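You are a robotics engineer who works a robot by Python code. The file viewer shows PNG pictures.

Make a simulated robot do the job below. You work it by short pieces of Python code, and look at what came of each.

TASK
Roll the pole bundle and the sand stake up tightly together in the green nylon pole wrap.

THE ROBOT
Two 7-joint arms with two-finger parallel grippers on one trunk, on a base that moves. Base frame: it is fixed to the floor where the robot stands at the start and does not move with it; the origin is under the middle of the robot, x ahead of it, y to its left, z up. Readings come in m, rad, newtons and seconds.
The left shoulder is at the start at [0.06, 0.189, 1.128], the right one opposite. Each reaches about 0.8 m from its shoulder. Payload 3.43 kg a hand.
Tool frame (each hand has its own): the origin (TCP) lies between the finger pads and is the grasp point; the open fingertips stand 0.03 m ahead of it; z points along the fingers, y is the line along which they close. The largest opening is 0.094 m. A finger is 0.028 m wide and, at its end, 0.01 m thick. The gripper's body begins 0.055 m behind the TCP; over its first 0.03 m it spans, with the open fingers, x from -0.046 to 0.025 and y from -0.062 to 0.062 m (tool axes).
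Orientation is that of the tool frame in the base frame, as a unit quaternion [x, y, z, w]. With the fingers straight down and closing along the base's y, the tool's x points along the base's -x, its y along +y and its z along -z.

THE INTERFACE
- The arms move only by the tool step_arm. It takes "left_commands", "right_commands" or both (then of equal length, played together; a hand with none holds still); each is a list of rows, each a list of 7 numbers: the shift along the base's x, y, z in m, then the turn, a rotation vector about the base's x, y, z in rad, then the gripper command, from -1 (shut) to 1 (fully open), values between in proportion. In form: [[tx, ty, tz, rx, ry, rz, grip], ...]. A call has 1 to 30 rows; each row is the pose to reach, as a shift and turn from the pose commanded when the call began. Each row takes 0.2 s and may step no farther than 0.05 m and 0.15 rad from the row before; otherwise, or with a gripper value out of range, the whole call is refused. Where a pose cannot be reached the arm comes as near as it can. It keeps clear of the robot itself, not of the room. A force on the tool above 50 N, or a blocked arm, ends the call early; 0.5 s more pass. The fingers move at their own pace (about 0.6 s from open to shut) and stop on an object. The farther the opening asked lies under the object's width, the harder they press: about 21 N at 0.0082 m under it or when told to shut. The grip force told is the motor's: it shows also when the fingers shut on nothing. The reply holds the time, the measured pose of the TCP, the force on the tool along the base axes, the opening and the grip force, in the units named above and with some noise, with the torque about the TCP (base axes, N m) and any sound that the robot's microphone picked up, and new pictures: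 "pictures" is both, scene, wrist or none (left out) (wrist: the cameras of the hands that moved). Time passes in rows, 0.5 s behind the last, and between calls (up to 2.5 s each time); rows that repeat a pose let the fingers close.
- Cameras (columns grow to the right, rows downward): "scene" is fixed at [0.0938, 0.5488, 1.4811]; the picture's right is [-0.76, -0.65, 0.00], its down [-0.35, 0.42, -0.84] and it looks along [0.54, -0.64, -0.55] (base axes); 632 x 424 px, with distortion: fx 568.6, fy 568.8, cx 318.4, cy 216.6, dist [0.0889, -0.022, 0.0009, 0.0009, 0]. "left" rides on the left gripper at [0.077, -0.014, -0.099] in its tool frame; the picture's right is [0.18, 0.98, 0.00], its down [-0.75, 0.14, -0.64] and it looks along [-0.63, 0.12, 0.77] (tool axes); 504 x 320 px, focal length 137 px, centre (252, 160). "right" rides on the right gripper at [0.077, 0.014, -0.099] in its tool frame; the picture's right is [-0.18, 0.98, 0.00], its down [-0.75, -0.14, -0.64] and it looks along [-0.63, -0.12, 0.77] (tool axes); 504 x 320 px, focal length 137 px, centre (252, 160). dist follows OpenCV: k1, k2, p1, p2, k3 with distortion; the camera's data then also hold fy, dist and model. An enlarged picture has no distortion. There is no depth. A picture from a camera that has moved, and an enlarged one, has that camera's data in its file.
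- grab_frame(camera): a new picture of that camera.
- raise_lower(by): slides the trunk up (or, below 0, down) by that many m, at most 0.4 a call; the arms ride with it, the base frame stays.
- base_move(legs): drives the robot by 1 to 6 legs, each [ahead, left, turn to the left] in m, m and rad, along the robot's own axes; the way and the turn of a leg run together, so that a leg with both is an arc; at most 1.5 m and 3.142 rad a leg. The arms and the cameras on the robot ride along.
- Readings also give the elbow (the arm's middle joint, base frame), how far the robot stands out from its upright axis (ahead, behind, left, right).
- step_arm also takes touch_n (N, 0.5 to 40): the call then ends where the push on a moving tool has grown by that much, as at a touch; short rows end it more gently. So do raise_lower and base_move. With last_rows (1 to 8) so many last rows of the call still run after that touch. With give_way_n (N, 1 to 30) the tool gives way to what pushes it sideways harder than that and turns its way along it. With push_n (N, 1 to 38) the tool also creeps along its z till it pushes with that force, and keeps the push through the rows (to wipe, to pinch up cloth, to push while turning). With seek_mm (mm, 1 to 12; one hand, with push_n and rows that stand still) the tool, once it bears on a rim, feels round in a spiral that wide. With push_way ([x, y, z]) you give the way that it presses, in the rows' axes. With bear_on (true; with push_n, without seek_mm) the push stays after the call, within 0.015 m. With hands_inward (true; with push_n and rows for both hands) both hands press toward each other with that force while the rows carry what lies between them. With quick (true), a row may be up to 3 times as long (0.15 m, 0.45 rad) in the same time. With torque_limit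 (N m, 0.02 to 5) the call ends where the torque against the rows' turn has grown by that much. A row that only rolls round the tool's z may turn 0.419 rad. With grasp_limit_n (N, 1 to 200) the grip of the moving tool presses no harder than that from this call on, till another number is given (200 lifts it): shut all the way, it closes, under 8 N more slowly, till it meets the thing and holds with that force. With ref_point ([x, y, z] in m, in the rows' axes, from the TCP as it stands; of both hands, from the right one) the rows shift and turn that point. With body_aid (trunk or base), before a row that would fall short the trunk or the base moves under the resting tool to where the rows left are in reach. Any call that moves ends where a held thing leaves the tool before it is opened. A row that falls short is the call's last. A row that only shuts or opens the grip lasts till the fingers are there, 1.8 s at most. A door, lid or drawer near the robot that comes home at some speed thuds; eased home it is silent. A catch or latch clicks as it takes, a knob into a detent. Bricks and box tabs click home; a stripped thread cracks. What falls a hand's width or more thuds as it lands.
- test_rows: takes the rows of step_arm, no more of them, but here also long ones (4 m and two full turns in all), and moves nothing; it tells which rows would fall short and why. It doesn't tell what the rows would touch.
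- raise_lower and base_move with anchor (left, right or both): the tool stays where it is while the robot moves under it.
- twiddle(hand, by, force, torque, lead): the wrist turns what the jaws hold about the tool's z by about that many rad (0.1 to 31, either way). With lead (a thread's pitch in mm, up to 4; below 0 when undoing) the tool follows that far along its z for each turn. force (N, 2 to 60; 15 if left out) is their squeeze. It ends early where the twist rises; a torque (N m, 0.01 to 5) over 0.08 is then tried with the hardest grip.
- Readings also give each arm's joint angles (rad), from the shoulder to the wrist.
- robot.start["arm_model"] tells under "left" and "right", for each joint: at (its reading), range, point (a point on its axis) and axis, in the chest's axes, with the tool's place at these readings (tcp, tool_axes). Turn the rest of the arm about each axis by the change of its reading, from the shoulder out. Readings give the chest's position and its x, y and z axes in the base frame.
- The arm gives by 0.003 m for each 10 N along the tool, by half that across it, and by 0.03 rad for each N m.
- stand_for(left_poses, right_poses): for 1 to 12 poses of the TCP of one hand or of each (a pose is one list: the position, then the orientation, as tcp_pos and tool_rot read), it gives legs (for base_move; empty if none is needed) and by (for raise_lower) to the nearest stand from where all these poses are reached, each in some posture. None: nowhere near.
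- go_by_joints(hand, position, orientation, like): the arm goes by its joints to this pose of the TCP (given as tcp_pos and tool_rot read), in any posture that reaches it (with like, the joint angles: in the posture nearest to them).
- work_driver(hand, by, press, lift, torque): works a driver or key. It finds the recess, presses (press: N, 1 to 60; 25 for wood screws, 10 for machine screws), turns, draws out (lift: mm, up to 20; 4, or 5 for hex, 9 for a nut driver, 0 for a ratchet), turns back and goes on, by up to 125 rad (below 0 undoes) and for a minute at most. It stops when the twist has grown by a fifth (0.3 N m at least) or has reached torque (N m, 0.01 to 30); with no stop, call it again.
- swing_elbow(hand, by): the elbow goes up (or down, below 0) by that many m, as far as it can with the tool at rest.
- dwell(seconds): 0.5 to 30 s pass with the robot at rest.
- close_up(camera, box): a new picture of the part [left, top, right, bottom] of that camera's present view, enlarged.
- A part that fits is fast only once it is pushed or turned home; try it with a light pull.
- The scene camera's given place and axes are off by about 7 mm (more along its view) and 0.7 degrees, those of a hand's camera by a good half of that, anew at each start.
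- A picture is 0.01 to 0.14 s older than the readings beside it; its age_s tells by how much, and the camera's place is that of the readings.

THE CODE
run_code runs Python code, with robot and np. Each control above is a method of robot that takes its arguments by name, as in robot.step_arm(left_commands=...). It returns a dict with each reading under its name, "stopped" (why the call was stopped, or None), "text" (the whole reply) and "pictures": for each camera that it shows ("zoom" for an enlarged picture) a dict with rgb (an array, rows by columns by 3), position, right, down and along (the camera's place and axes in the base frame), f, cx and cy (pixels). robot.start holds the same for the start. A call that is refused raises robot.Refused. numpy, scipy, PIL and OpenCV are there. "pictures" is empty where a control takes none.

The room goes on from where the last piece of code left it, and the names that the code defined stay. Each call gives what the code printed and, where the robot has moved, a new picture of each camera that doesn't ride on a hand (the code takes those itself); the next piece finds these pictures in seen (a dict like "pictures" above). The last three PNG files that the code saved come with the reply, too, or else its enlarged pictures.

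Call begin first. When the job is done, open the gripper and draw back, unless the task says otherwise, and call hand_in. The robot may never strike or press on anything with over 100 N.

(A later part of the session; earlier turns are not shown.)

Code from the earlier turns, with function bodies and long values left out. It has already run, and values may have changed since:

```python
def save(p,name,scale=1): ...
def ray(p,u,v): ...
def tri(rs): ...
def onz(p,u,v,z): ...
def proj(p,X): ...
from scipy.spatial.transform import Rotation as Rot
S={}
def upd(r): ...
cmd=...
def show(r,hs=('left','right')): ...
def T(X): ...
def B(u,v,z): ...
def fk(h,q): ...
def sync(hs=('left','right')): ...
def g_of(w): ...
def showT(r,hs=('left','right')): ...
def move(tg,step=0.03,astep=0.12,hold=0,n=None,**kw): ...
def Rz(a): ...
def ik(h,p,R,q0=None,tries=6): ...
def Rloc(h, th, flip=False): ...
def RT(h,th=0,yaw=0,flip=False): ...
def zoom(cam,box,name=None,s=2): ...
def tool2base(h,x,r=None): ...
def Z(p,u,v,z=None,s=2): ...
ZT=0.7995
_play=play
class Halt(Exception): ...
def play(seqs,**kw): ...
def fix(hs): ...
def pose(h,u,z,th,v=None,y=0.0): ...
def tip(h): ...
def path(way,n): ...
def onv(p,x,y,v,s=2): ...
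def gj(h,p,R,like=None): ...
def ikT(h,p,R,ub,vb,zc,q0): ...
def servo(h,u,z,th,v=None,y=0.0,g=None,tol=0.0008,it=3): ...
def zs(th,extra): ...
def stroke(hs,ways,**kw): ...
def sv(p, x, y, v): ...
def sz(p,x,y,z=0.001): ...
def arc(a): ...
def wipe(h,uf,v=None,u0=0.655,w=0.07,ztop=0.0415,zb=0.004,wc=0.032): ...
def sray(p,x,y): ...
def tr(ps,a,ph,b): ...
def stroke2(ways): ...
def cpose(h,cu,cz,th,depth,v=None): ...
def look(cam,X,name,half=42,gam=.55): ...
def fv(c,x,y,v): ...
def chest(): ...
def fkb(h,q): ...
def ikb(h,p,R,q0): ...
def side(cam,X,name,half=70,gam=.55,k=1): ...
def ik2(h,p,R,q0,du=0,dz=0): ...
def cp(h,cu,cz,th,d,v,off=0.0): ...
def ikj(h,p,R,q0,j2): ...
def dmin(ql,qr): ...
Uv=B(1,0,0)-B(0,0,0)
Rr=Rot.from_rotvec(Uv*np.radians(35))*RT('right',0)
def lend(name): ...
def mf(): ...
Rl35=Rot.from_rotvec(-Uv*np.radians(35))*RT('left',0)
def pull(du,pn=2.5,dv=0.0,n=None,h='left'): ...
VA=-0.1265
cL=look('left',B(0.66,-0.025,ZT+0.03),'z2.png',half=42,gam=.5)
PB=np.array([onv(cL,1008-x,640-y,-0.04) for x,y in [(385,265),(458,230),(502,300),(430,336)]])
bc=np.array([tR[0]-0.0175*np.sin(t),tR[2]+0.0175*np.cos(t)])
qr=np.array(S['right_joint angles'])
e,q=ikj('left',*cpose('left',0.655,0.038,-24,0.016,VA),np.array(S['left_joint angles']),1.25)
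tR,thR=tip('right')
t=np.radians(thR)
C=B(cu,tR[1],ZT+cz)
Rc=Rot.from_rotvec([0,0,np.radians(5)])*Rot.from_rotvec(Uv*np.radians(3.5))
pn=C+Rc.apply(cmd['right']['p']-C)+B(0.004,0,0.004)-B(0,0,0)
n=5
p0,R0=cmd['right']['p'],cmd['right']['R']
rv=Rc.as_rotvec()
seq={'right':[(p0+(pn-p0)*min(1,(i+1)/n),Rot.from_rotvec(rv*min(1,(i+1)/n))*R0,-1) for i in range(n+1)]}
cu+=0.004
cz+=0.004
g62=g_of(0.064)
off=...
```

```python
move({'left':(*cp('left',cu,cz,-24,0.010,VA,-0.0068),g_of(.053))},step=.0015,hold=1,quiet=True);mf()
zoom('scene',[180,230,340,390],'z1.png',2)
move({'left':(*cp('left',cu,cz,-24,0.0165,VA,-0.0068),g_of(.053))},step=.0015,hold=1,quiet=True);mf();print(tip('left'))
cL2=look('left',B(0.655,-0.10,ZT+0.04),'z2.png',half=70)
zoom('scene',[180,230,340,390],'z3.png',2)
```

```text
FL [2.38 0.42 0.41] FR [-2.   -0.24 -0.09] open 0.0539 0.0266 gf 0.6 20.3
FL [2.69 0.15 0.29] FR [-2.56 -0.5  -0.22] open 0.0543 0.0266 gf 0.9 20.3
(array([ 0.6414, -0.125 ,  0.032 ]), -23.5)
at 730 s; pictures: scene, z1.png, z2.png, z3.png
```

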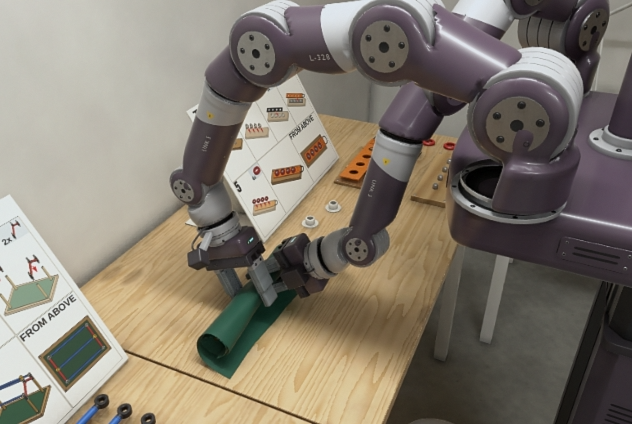

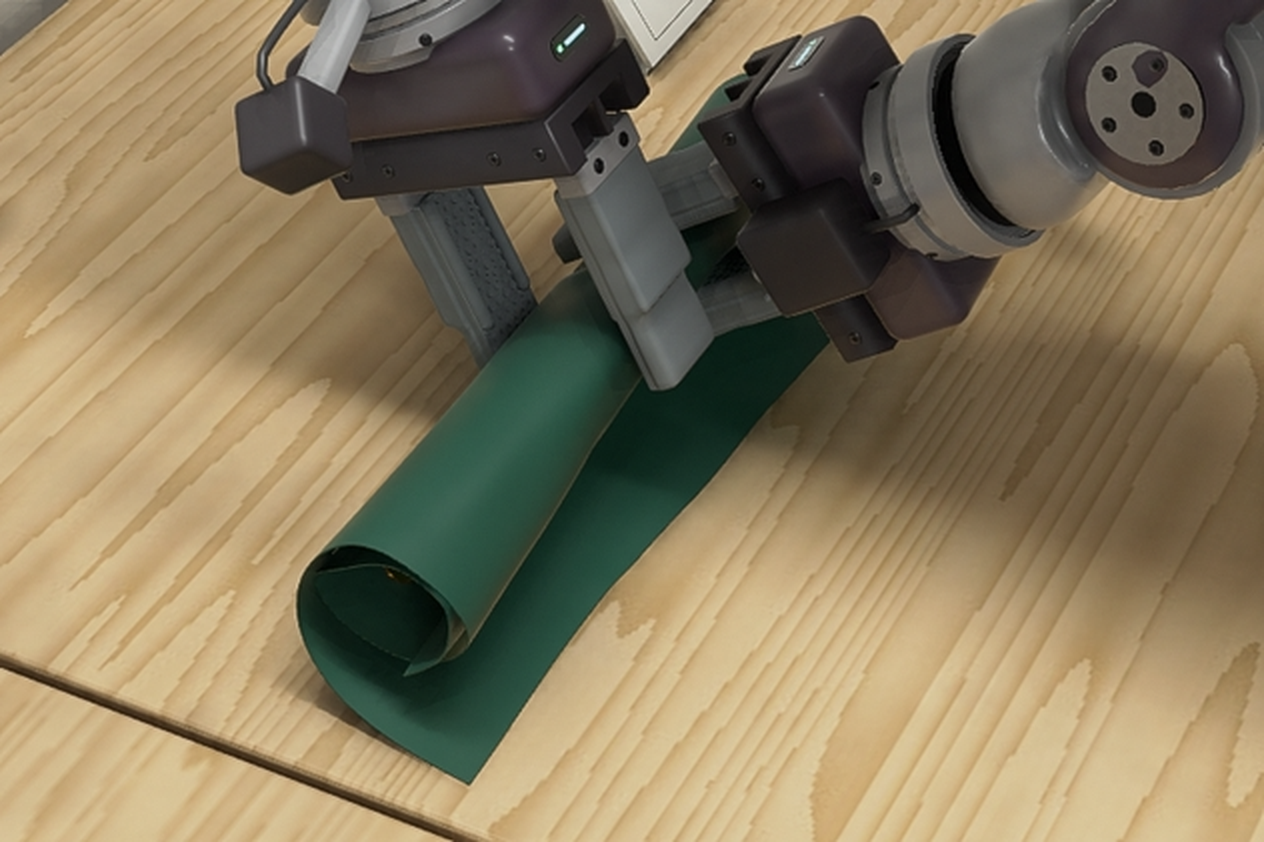

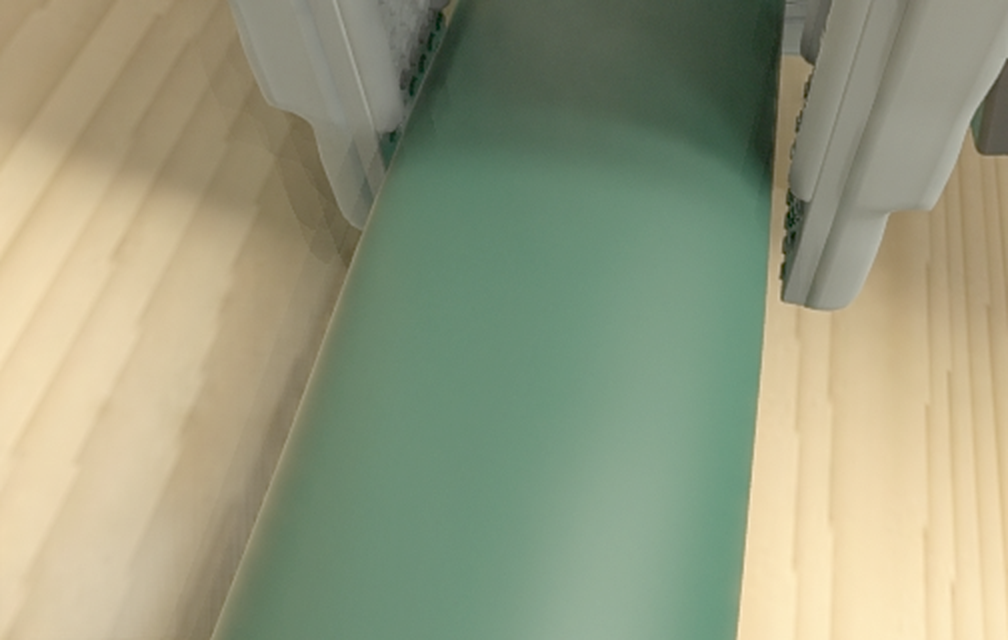

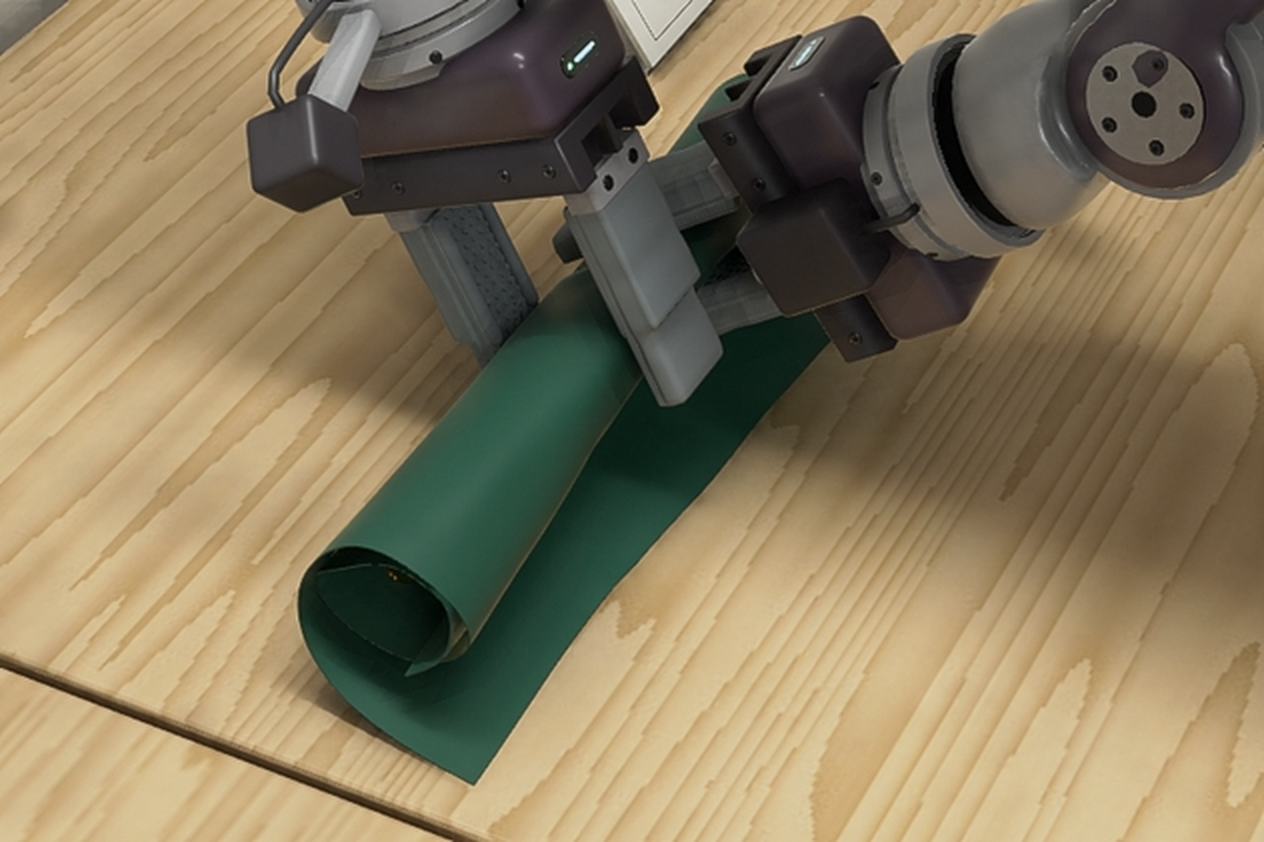

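```python
DL=0.0175
play({'left':[(*cp('left',cu,cz,-24,DL,VA,0.0205-w/2),g_of(w)) for w in (.054,.051,.048,.045,.043,.043)]},quiet=True);mf()
move({'left':(*cp('left',cu,cz,-24,DL,VA,-0.0005),-1)},hold=4,grasp_limit_n=10);mf();print(tip('left'))
cL2=look('left',B(0.655,-0.10,ZT+0.04),'z2.png',half=70)
zoom('scene',[180,230,340,390],'z3.png',2)
```

```text
FL [ 2.29 -0.6   0.49] FR [-2.18  0.57 -0.17] open 0.0433 0.0266 gf 1.8 20.4
left uvz [ 0.6586 -0.1259  0.8544] z [-0.407  0.005 -0.913] y [ 0.913  0.003 -0.407] F [2.9 0.6 0.3] open 0.0415 gf 10.5
FL [ 3.11 -0.29  0.85] FR [-2.83  0.24  0.38] open 0.0415 0.0265 gf 9.7 20.2
(array([ 0.6464, -0.1257,  0.0275]), -23.9)
at 734 s; pictures: scene, z2.png, z3.png
```

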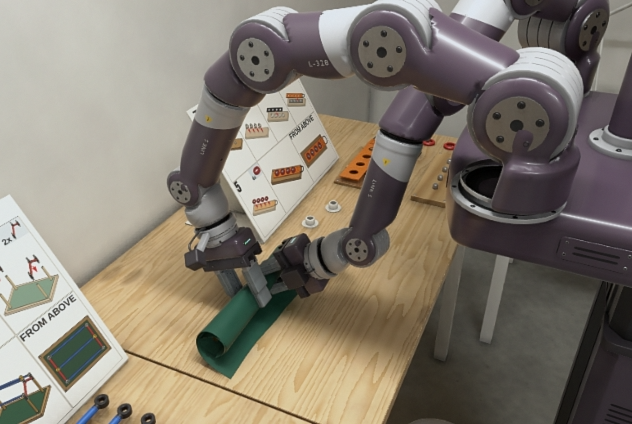

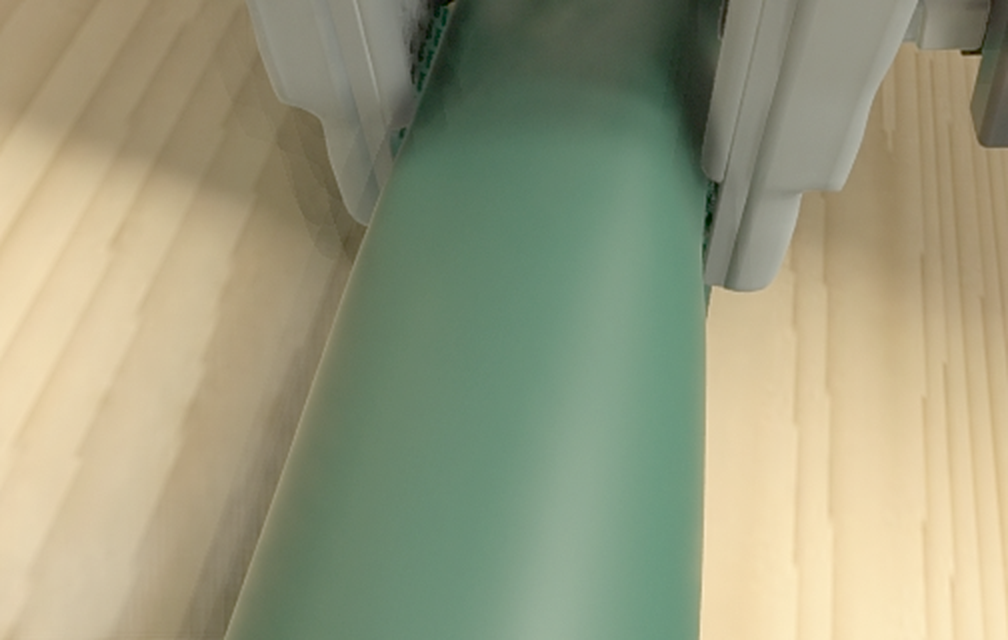

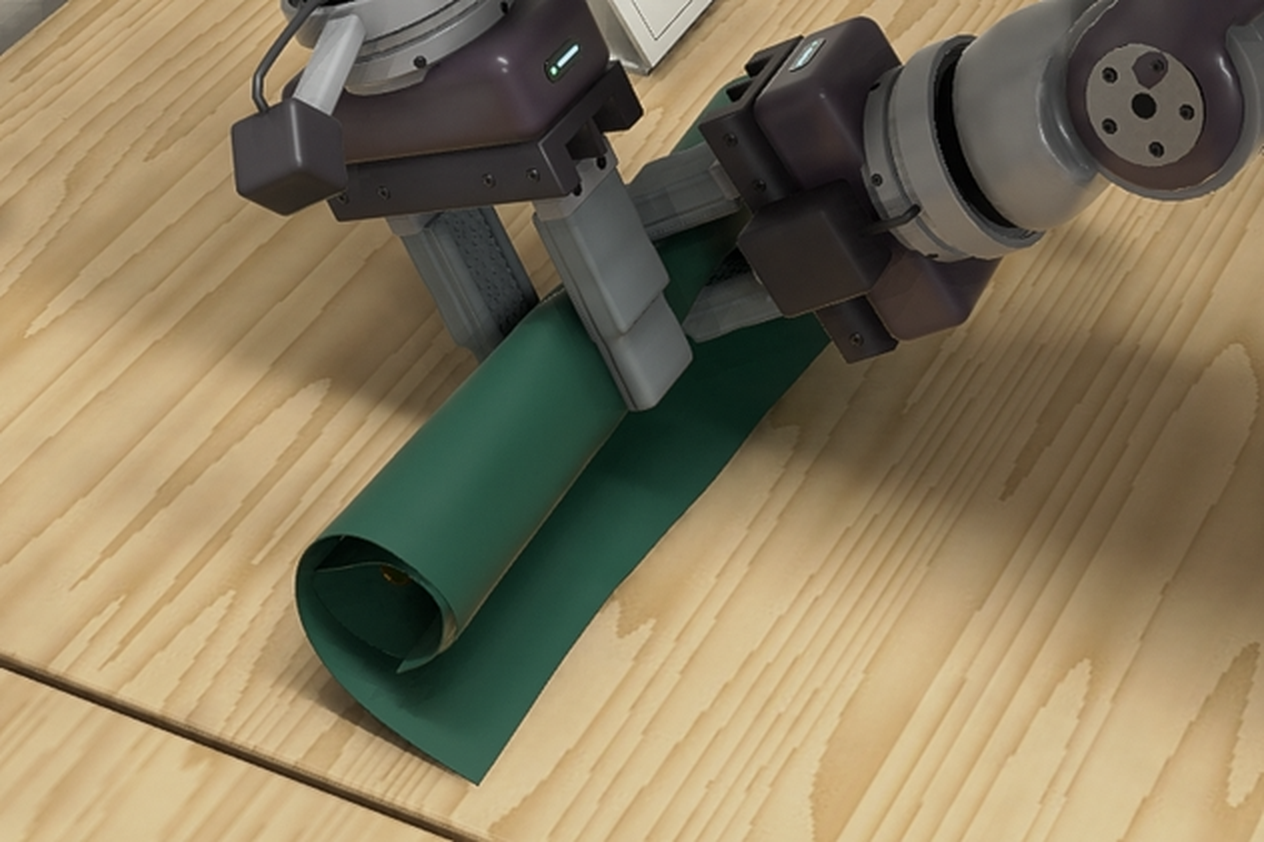

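```python
move({'left':(*cp('left',cu,cz,-24,DL,VA,0.001),-1)},hold=3,grasp_limit_n=18);mf()
fix(['right']);t0,th0=tip('right');print(t0,th0)
p0,R0=cmd['right']['p'].copy(),cmd['right']['R'];zt=R0.apply([0,0,1]);up=-R0.apply([0,1,0]);print(T(up))
g42=g_of(0.042)
play({'right':[(p0+up*0.0007*k,R0,g_of(0.028+0.0035*k)) for k in (1,2,3,4,4)]},quiet=True);mf()
p1=p0+up*0.003
s1=[(p1-zt*0.004*(i+1),R0,g42) for i in range(7)]
pe,Re=pose('right',0.628,0.066,50,v=-0.20);pa=s1[-1][0];rv=(Re*R0.inv()).as_rotvec()
s2=[(pa+(pe-pa)*(i+1)/5,Rot.from_rotvec(rv*(i+1)/5)*R0,g42) for i in range(5)]
way=path([[0.628,0.066,50,-0.20],[0.620,0.08,42,-0.235],[0.62,0.11,22,-0.29]],[4,6])
s3=[(*pose('right',w[0],w[1],w[2],v=w[3]),g42) for w in way]
_play({'right':s1+s2+s3},test=True)
play({'right':s1+s2},touch_n=3)
if not S['stopped']: play({'right':s3})
print(tip('right'),S['right_joint angles']);mf()
lend('z2.png');zoom('scene',[180,230,340,390],'z3.png',2)
```

```text
left uvz [ 0.6598 -0.1243  0.8536] z [-0.406  0.004 -0.914] y [ 0.914 -0.001 -0.406] F [ 1.7 -1.   0.6] open 0.0404 gf 14.9
FL [ 2.24 -0.87  1.07] FR [-2.19  0.89  0.05] open 0.0404 0.0265 gf 14.5 20.0
[ 0.6739 -0.1743  0.029 ] 56.8
[0.5467 0.0034 0.8373]
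FL [-0.02 -0.01  0.51] FR [-0.12  0.13 -0.02] open 0.04 0.0416 gf 13.9 0.0
every row is in reach
right uvz [ 0.6053 -0.199   0.885 ] z [ 0.765  0.009 -0.644] y [-0.644  0.007 -0.765] F [-0.8 -0.3  0.1] open 0.0416 gf 0.0
right uvz [ 0.6076 -0.2904  0.9388] z [ 0.375  0.006 -0.927] y [-0.927  0.003 -0.375] F [-0.5  0.4  0.3] open 0.0416 gf 0.1
(array([ 0.6188, -0.2903,  0.1115]), 22.0) [-0.705, 0.403, 1.011, 1.464, -1.74, 0.248, 0.845]
FL [-0.   -0.16  0.03] FR [-0.13  0.17  0.08] open 0.04 0.0416 gf 14.8 0.1
at 746 s; pictures: scene, z2.png, z3.png
```

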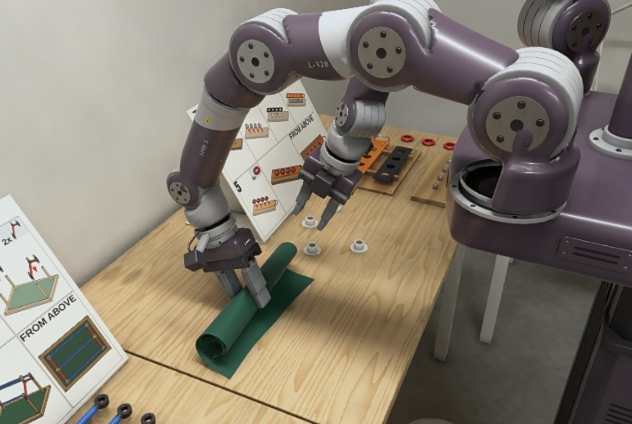

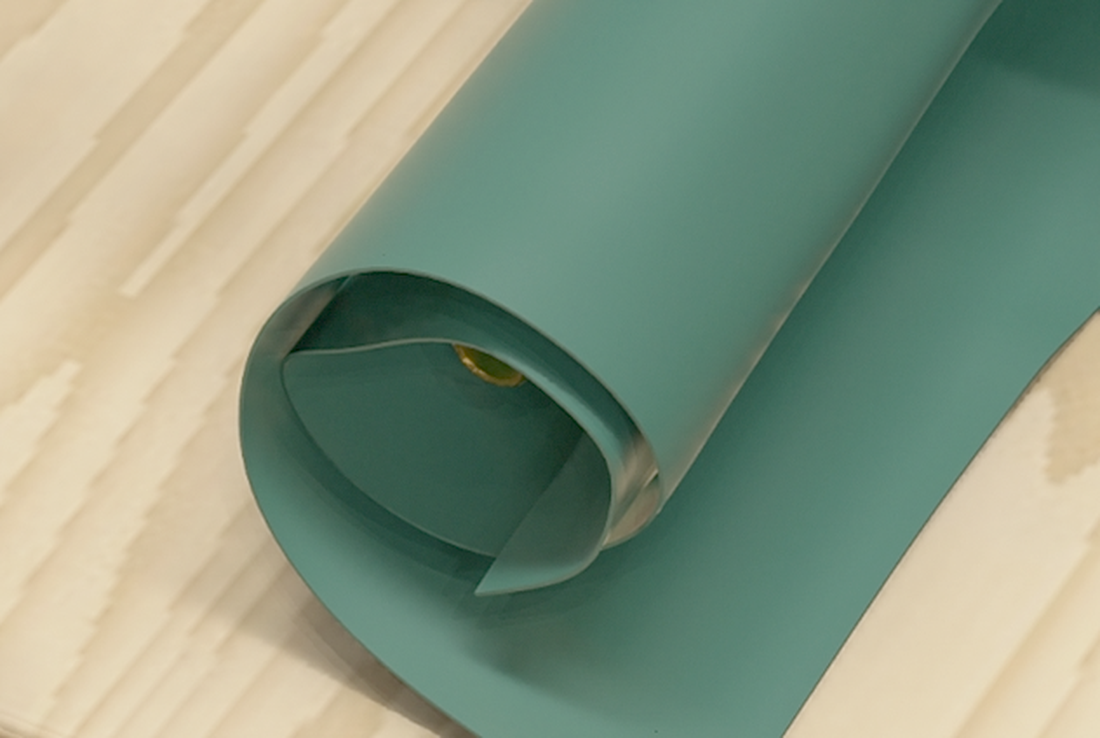

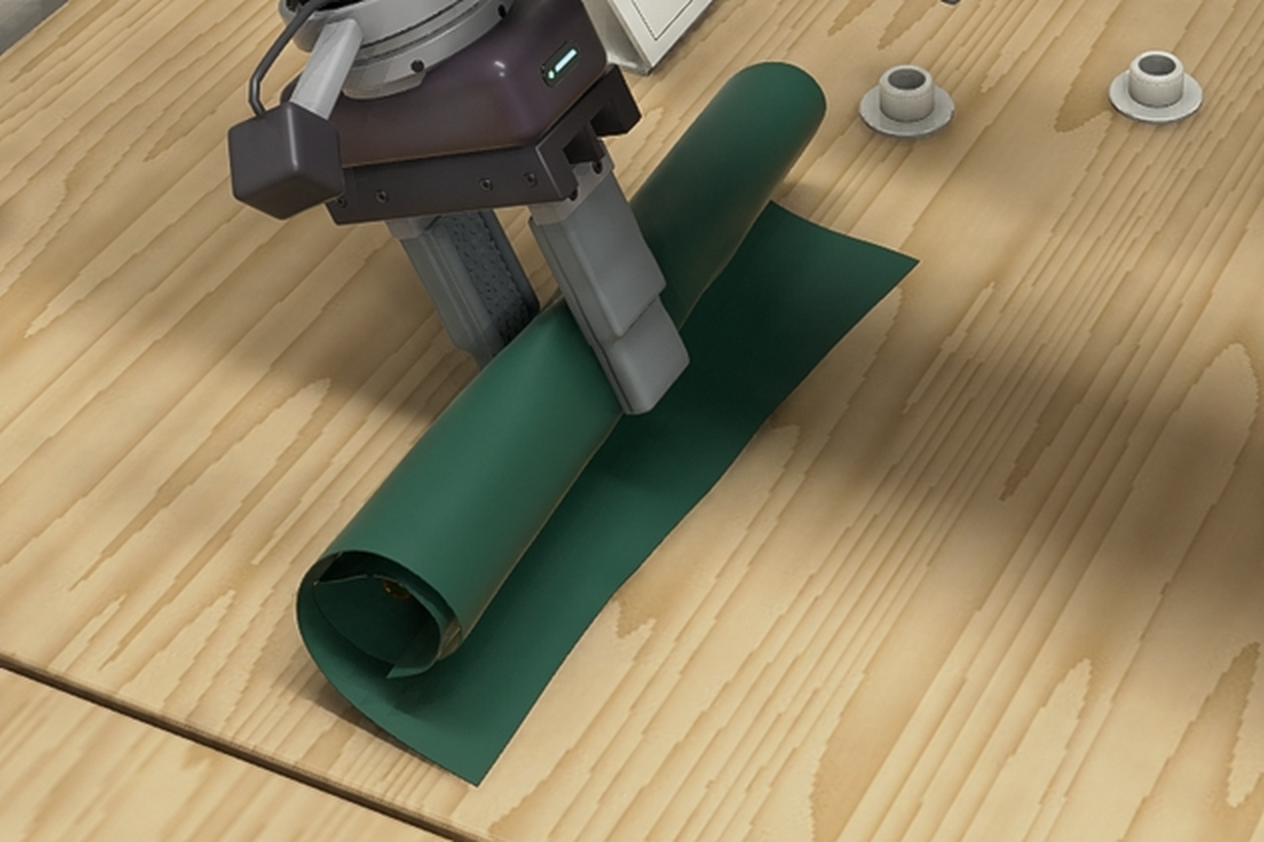

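```python
n=8;p0,R0=cmd['right']['p'],cmd['right']['R'];pr=B(0.640,-0.325,ZT+0.070);rv=(Rr*R0.inv()).as_rotvec()
seq={'right':[(p0+(pr-p0)*(i+1)/n,Rot.from_rotvec(rv*(i+1)/n)*R0,g_of(0.088)) for i in range(n)]}
_play(seq,test=True);play(seq);print(S['right_joint angles'])
cR=look('right',B(0.655,-0.275,ZT+0.035),'z1.png',half=42,gam=.5)
fix(['left']);t0,th0=tip('left');t=np.radians(th0);cu,cz=t0[0]-DL*np.sin(t),t0[2]+DL*np.cos(t);print(cu,cz,t0)
way=path([[cu,cz,th0],[cu,0.036,0],[cu+0.007,DL+0.006,0]],[7,7])
play({'left':[(*cpose('left',w[0],w[1],w[2],DL,-0.1258),-1) for w in way+[way[-1]]]},touch_n=3);print(tip('left'));mf()
cR=look('right',B(0.655,-0.275,ZT+0.025),'z2.png',half=42,gam=.5)
cz3=zoom('scene',[180,230,340,390],'z3.png',2)
```

```text
every row is in reach
right uvz [ 0.6412 -0.3251  0.8697] z [-0.005  0.58  -0.815] y [-1.    -0.001  0.006] F [-0.1 -0.1  0.7] open 0.088 gf 0.1
[-0.166, 0.665, 1.335, 0.74, -1.951, -0.663, 0.677]
0.6538457830566743 0.04187459810157825 [ 0.6467 -0.1259  0.0259]
left uvz [ 0.6617 -0.1257  0.8359] z [ 0.003  0.002 -1.   ] y [1.    0.    0.003] F [-0.6  0.5  0.3] open 0.0391 gf 15.5
(array([ 0.6618, -0.1256,  0.0064]), 0.2)
FL [-0.09  0.08  0.31] FR [ 0.38 -0.1  -0.32] open 0.0391 0.088 gf 15.7 0.0
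at 756 s; pictures: scene, z1.png, z2.png, z3.png
```

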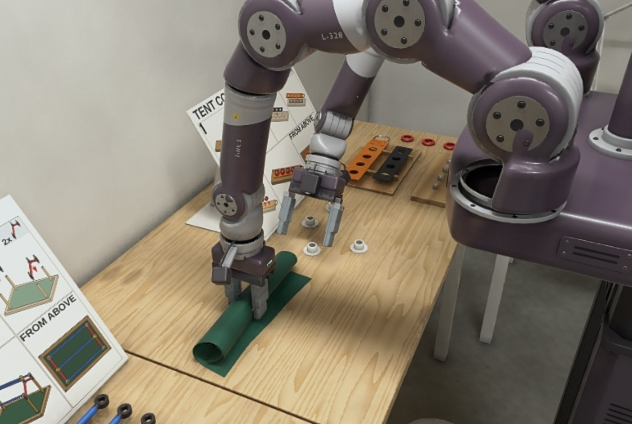

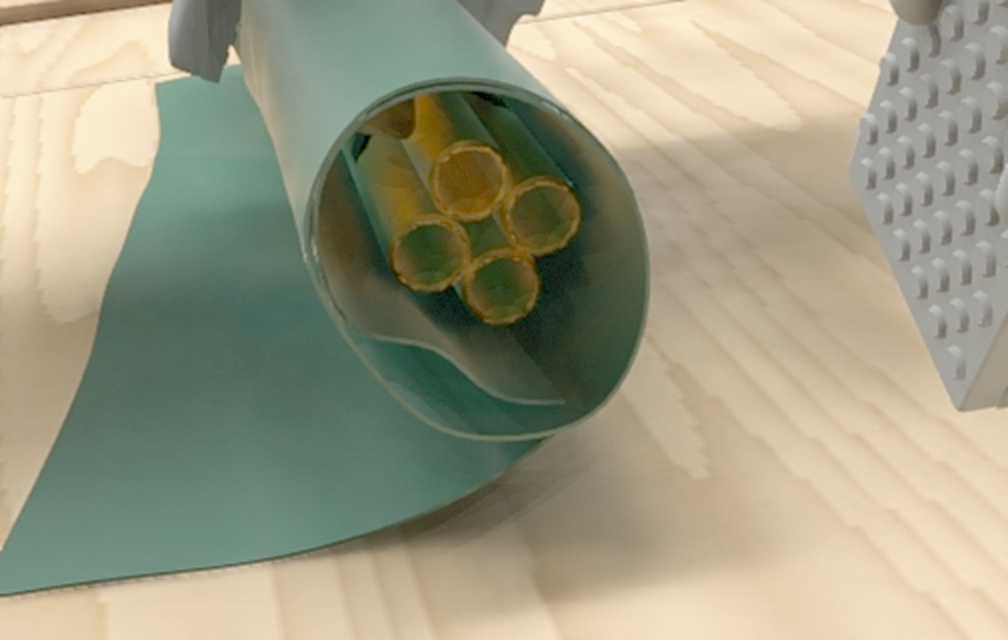

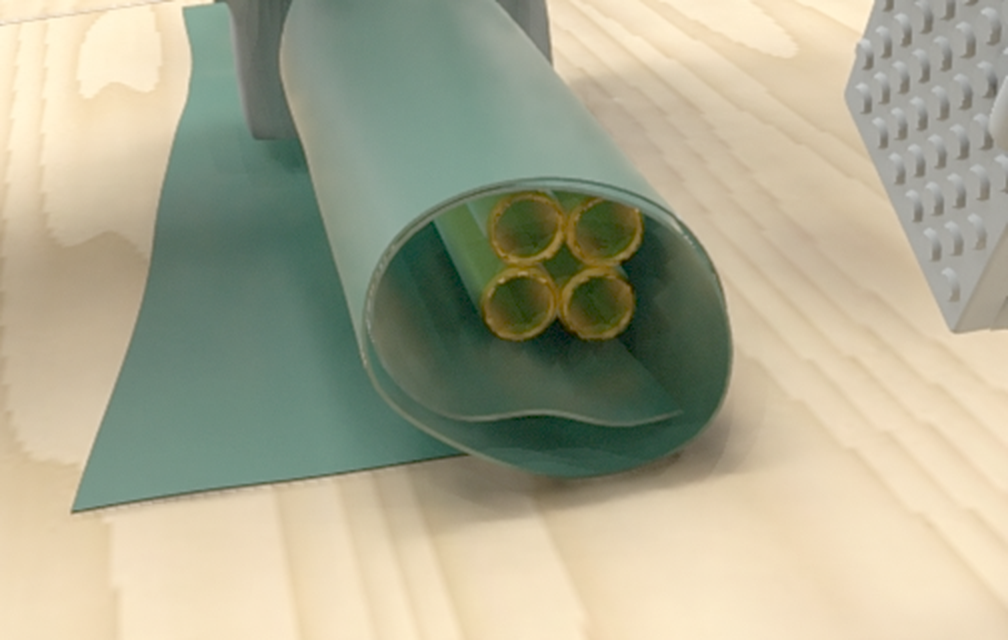

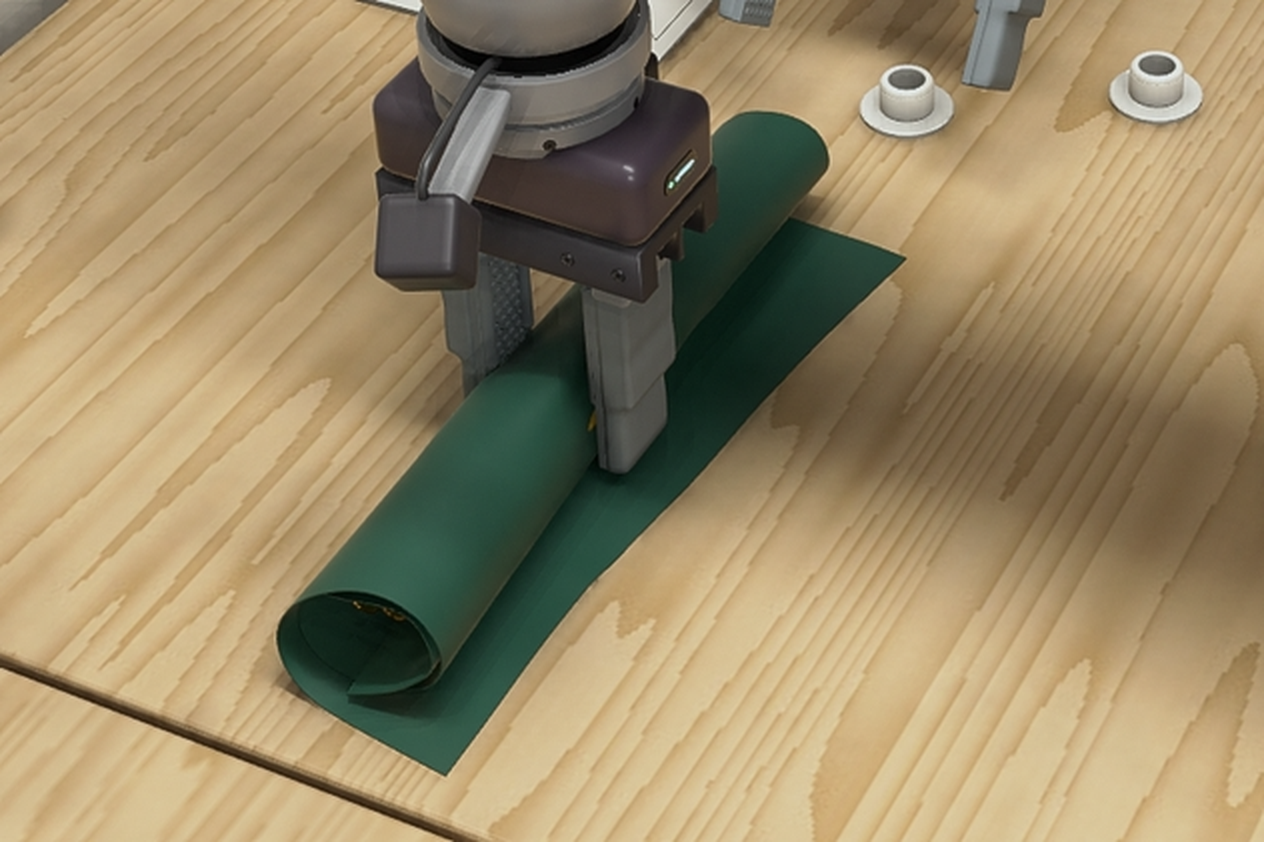

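```python
for xy in [(445,774),(600,578),(700,475),(906,258)]: print(sz(cz3,*xy))
fix(['left']);t0,_=tip('left');uL=t0[0]
move({'left':(*pose('left',uL+0.002,0.001,0,v=-0.1258),-1)},step=.001,touch_n=2);print(tip('left'));mf()
fix(['left']);t0,_=tip('left');zt=max(t0[2],0.003)
play({'left':[(*pose('left',t0[0],zt,0,v=-0.1258),g_of(w)) for w in (.043,.046,.050,.056,.062,.066,.066)]},quiet=True)
move({'left':(*pose('left',t0[0],0.075,0,v=-0.1258),g_of(.066))},step=.008,quiet=True)
cR=look('right',B(0.66,-0.275,ZT+0.02),'z1.png',half=42,gam=.5)
pl=B(0.65,0.035,ZT+0.066)
n=8;p0,R0=cmd['left']['p'],cmd['left']['R'];rv=(Rl35*R0.inv()).as_rotvec()
seq={'left':[(p0+(pl-p0)*(i+1)/n+np.array([0,0,0.02*np.sin(np.pi*(i+1)/n)]),Rot.from_rotvec(rv*(i+1)/n)*R0,g_of(0.09)) for i in range(n)]}
cz3=zoom('scene',[180,230,340,390],'z3.png',2)
_play(seq,test=True);play(seq)
cL=look('left',B(0.66,-0.02,ZT+0.022),'z2.png',half=42,gam=.5)
cz3_=cz3;save(cz3,'z3.png',2)
```

```text
[0.6211 0.011  0.001 ]
[ 0.6198 -0.0752  0.001 ]
[ 0.6136 -0.1285  0.001 ]
[ 0.6001 -0.2555  0.001 ]
STOPPED stopped in row 6 (left hand): the force on the tool changed by as much as was asked; the commanded pose now lies on the row's line, as far along as the tool got
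left uvz [ 0.6623 -0.1262  0.831 ] z [ 0.003 -0.    -1.   ] y [1.    0.    0.003] F [-1.6  0.6 -0.1] open 0.0391 gf 15.6
(array([ 0.6624, -0.1262,  0.0015]), 0.2)
FL [-0.24  0.39  0.76] FR [-0.11 -0.29  0.16] open 0.0391 0.088 gf 15.1 0.0
every row is in reach
left uvz [0.6517 0.0347 0.8655] z [-0.005 -0.58  -0.815] y [ 1.    -0.005 -0.003] F [-1.3  0.6 -0.6] open 0.0899 gf 0.1
at 770 s; pictures: scene, z1.png, z2.png, z3.png
```

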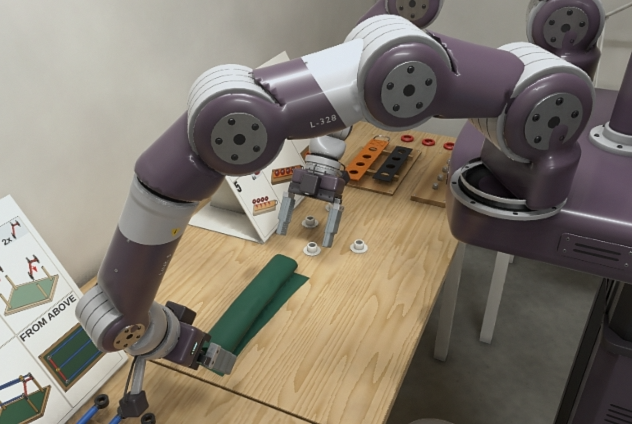

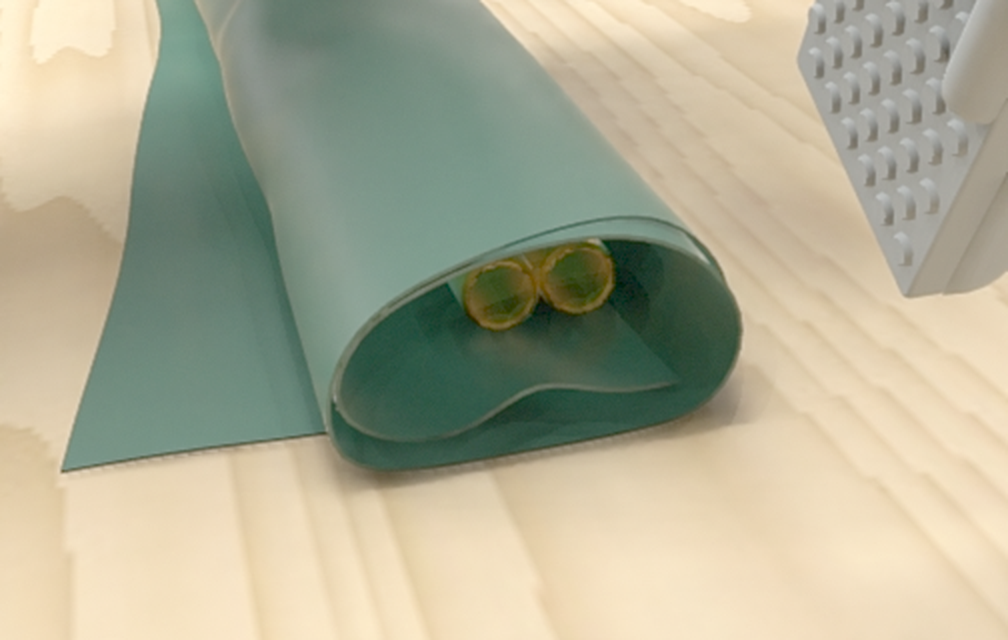

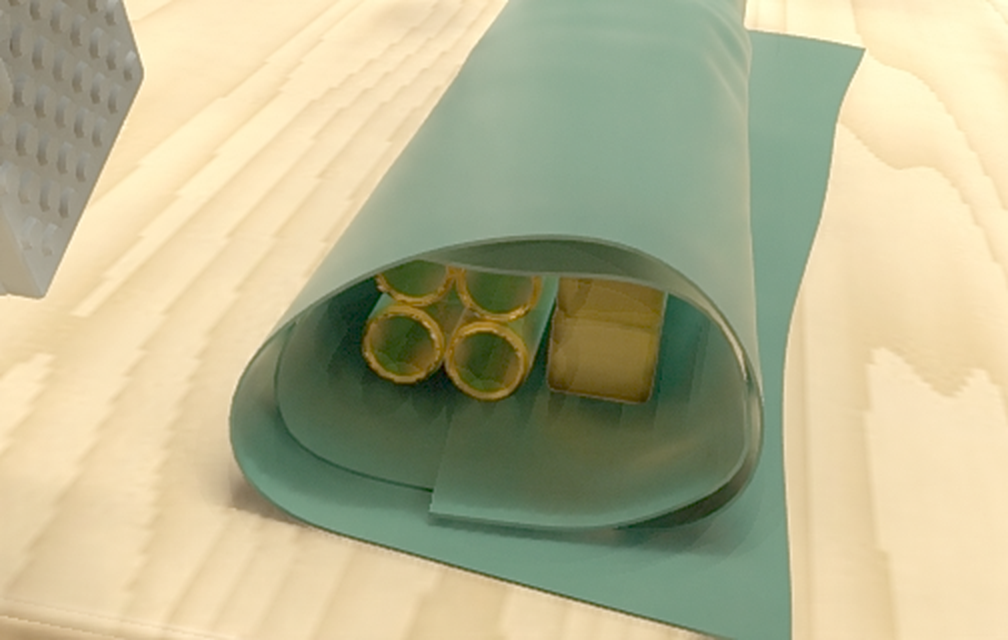

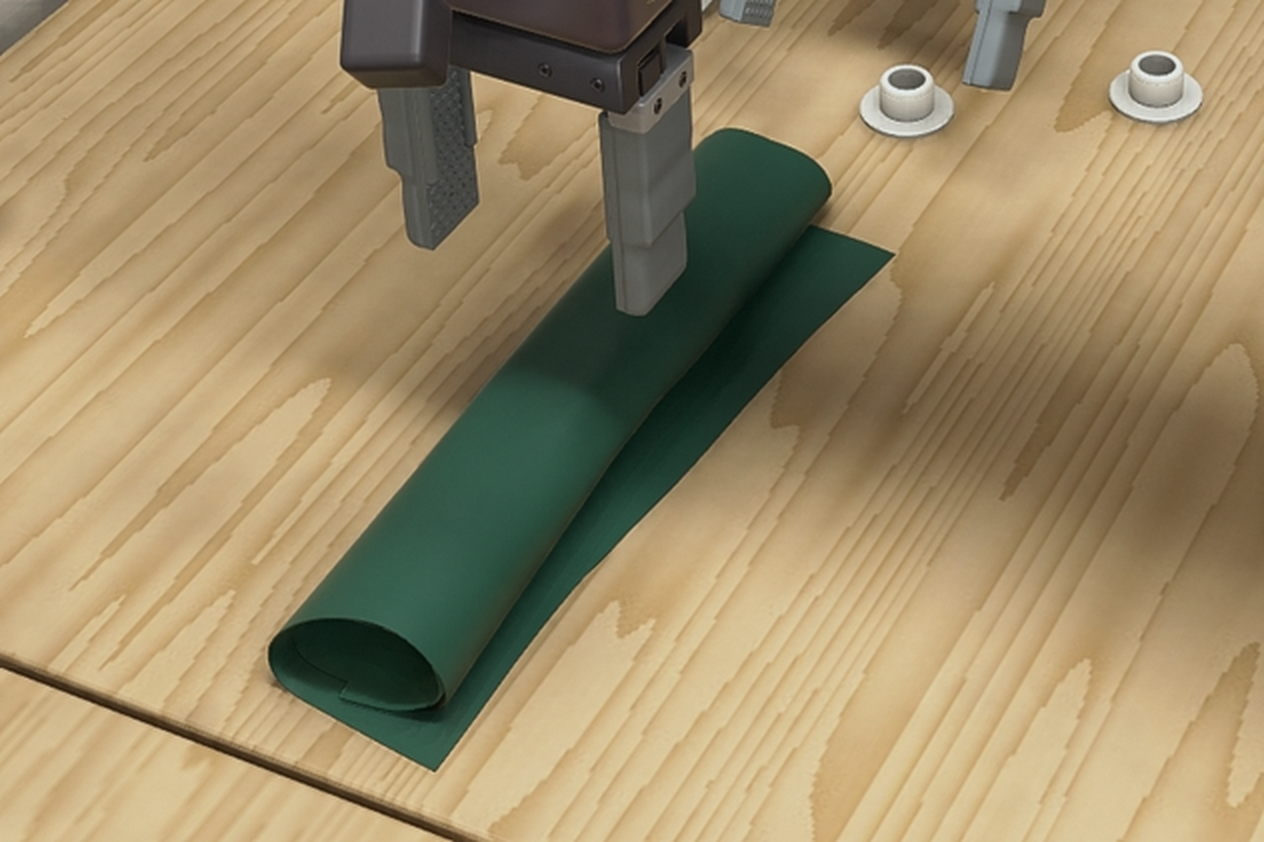

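```python
print('L',[onv(cL,1008-x,640-y,-0.04) for x,y in [(403,343),(487,360)]],[onv(cL,1008-x,640-y,-0.05) for x,y in [(550,385),(655,400)]])
print('R',[onv(cR,1008-x,640-y,-0.259) for x,y in [(500,295),(577,278)]])
print([sz(cz3,*xy) for xy in [(434,771),(520,650),(585,578),(690,468),(895,255)]])
g64=g_of(0.066);VR=-0.172
p1,R1=pose('right',0.62,0.11,22,v=-0.29)
n=8;p0,R0=cmd['right']['p'],cmd['right']['R'];rv=(R1*R0.inv()).as_rotvec()
s1=[(p0+(p1-p0)*min(1,(i+1)/4)*np.array([0,0,1])+(p1-p0)*(i+1)/n*np.array([1,1,0]),Rot.from_rotvec(rv*(i+1)/n)*R0,g64) for i in range(n)]
way=path([[0.62,0.11,22,-0.29],[0.65,0.10,14,-0.215],[0.663,0.06,0,VR]],[5,6])
s2=[(*pose('right',w[0],w[1],w[2],v=w[3]),g64) for w in way]
_play({'right':s1+s2},test=True);play({'right':s1+s2});print(S['right_joint angles'])
move({'left':(*pose('left',0.617,0.07,0,v=-0.03),-1)},step=.015,astep=.08);print(S['left_joint angles'],dmin(np.array(S['left_joint angles']),np.array(S['right_joint angles'])))
c=look('right',B(0.662,-0.21,ZT+0.02),'z2.png',half=70)
cL2=look('left',B(0.635,-0.02,ZT+0.01),'z1.png',half=60)
```

```text
L [array([0.6755, 0.0067]), array([0.6639, 0.0063])] [array([ 0.6561, -0.0008]), array([ 0.6413, -0.0004])]
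R [array([0.6631, 0.0144]), array([0.6733, 0.0149])]
[array([0.6246, 0.0114, 0.001 ]), array([ 0.6266, -0.0392,  0.001 ]), array([ 0.624 , -0.0733,  0.001 ]), array([ 0.618, -0.13 ,  0.001]), array([ 0.6044, -0.2554,  0.001 ])]
every row is in reach
right uvz [ 0.664  -0.1709  0.8885] z [ 0.001  0.006 -1.   ] y [-1.     0.004 -0.001] F [0.  0.1 0. ] open 0.066 gf 0.0
[-0.712, 1.426, -0.197, 1.286, 0.007, 0.618, -0.86]
left uvz [ 0.6182 -0.0278  0.9008] z [ 0.001 -0.004 -1.   ] y [ 1.    -0.004  0.001] F [0.9 0.2 0. ] open 0.0089 gf 0.2
[0.281, 0.855, 0.4, 1.756, 0.031, 0.127, -1.888] 0.15251560612133158
at 776 s; pictures: scene, z2.png, z1.png
```

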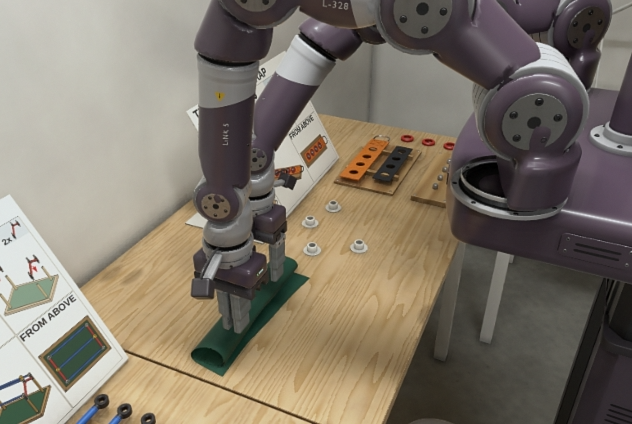

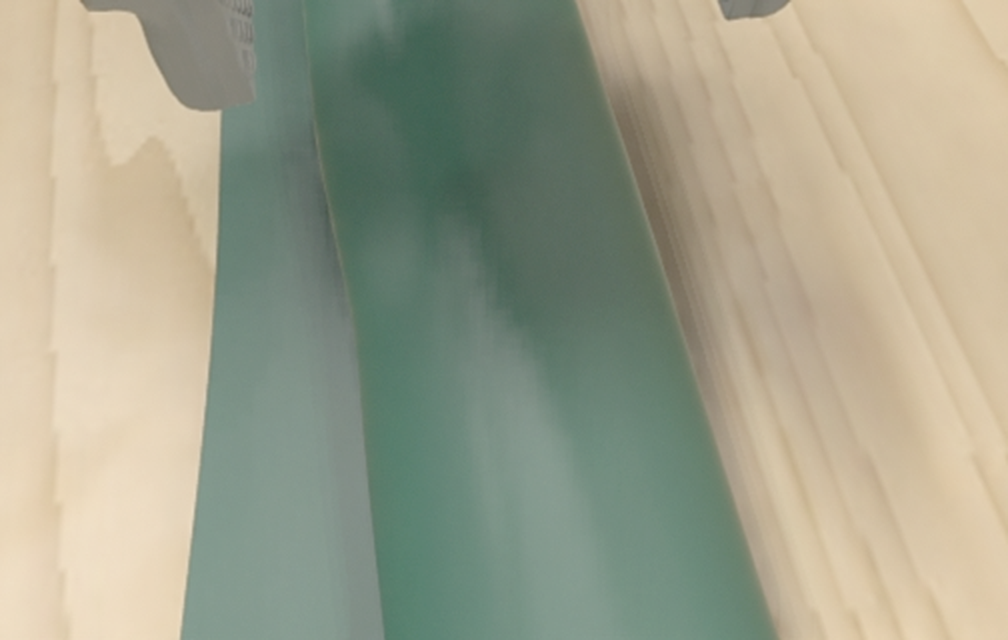

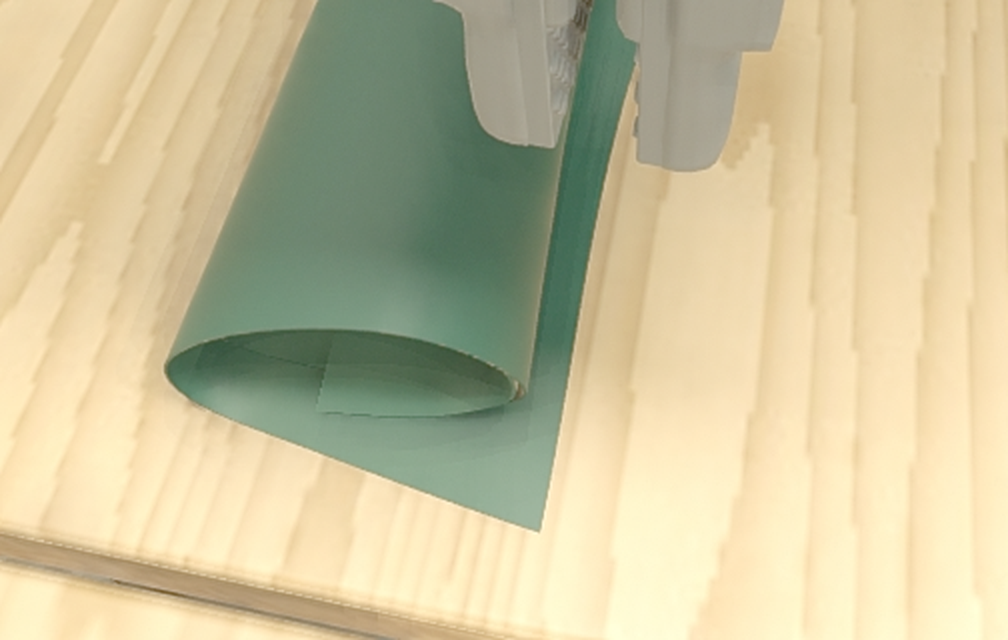

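```python
move({'right':(*pose('right',0.662,0.012,0,v=VR),g64)},step=.008,hold=1,quiet=True);fix(['right'])
move({'right':(*pose('right',0.662,0.0005,0,v=VR),g64)},step=.002,touch_n=2);print(tip('right'))
fix(['right']);t0,_=tip('right');zt=max(t0[2],0.0015)+0.0008
play({'right':[(*pose('right',0.662,zt,0,v=VR),g_of(w)) for w in (.064,.058,.052,.047,.043)]},quiet=True)
move({'right':(None,None,-1)},hold=4,grasp_limit_n=10);mf();print(tip('right'))
move({'right':(*pose('right',0.662,zt+0.004,0,v=VR),-1)},step=.001,hold=1);mf()
move({'left':(*pose('left',0.616,0.012,0,v=-0.016),-1)},step=.008,hold=1,quiet=True)
servo('left',0.620,0.008,0,v=-0.016,g=-1);print(tip('left'))
cL2=look('left',B(0.64,-0.01,ZT+0.01),'z1.png',half=60)
cz3=zoom('scene',[180,230,340,390],'z3.png',2)
```

```text
STOPPED stopped in row 6 (right hand): the force on the tool changed by as much as was asked; the commanded pose now lies on the row's line, as far along as the tool got
right uvz [ 0.6614 -0.1705  0.8303] z [-0.004 -0.008 -1.   ] y [-1.    -0.006  0.004] F [ 0.1 -1.1  0.8] open 0.0658 gf 0.2
(array([ 0.6613, -0.1708,  0.0008]), -0.2)
right uvz [ 0.662  -0.1711  0.8336] z [ 0.005  0.004 -1.   ] y [-1.     0.004 -0.005] F [-0.4 -0.9  0.9] open 0.0404 gf 10.8
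FL [ 0.13 -0.18  0.24] FR [ 0.55 -0.34  0.52] open 0.0 0.0404 gf 16.4 11.0
(array([ 0.6622, -0.171 ,  0.0041]), 0.3)
right uvz [ 0.6606 -0.1705  0.8353] z [ 0.005  0.004 -1.   ] y [-1.     0.004 -0.005] F [ 0.4 -0.5 -1.8] open 0.0404 gf 10.1
FL [0.22 0.25 0.25] FR [ 0.1  -0.09 -0.6 ] open 0.0 0.0404 gf 16.3 10.3
(array([ 0.6203, -0.0167,  0.0078]), -0.0)
at 791 s; pictures: scene, z1.png, z3.png
```

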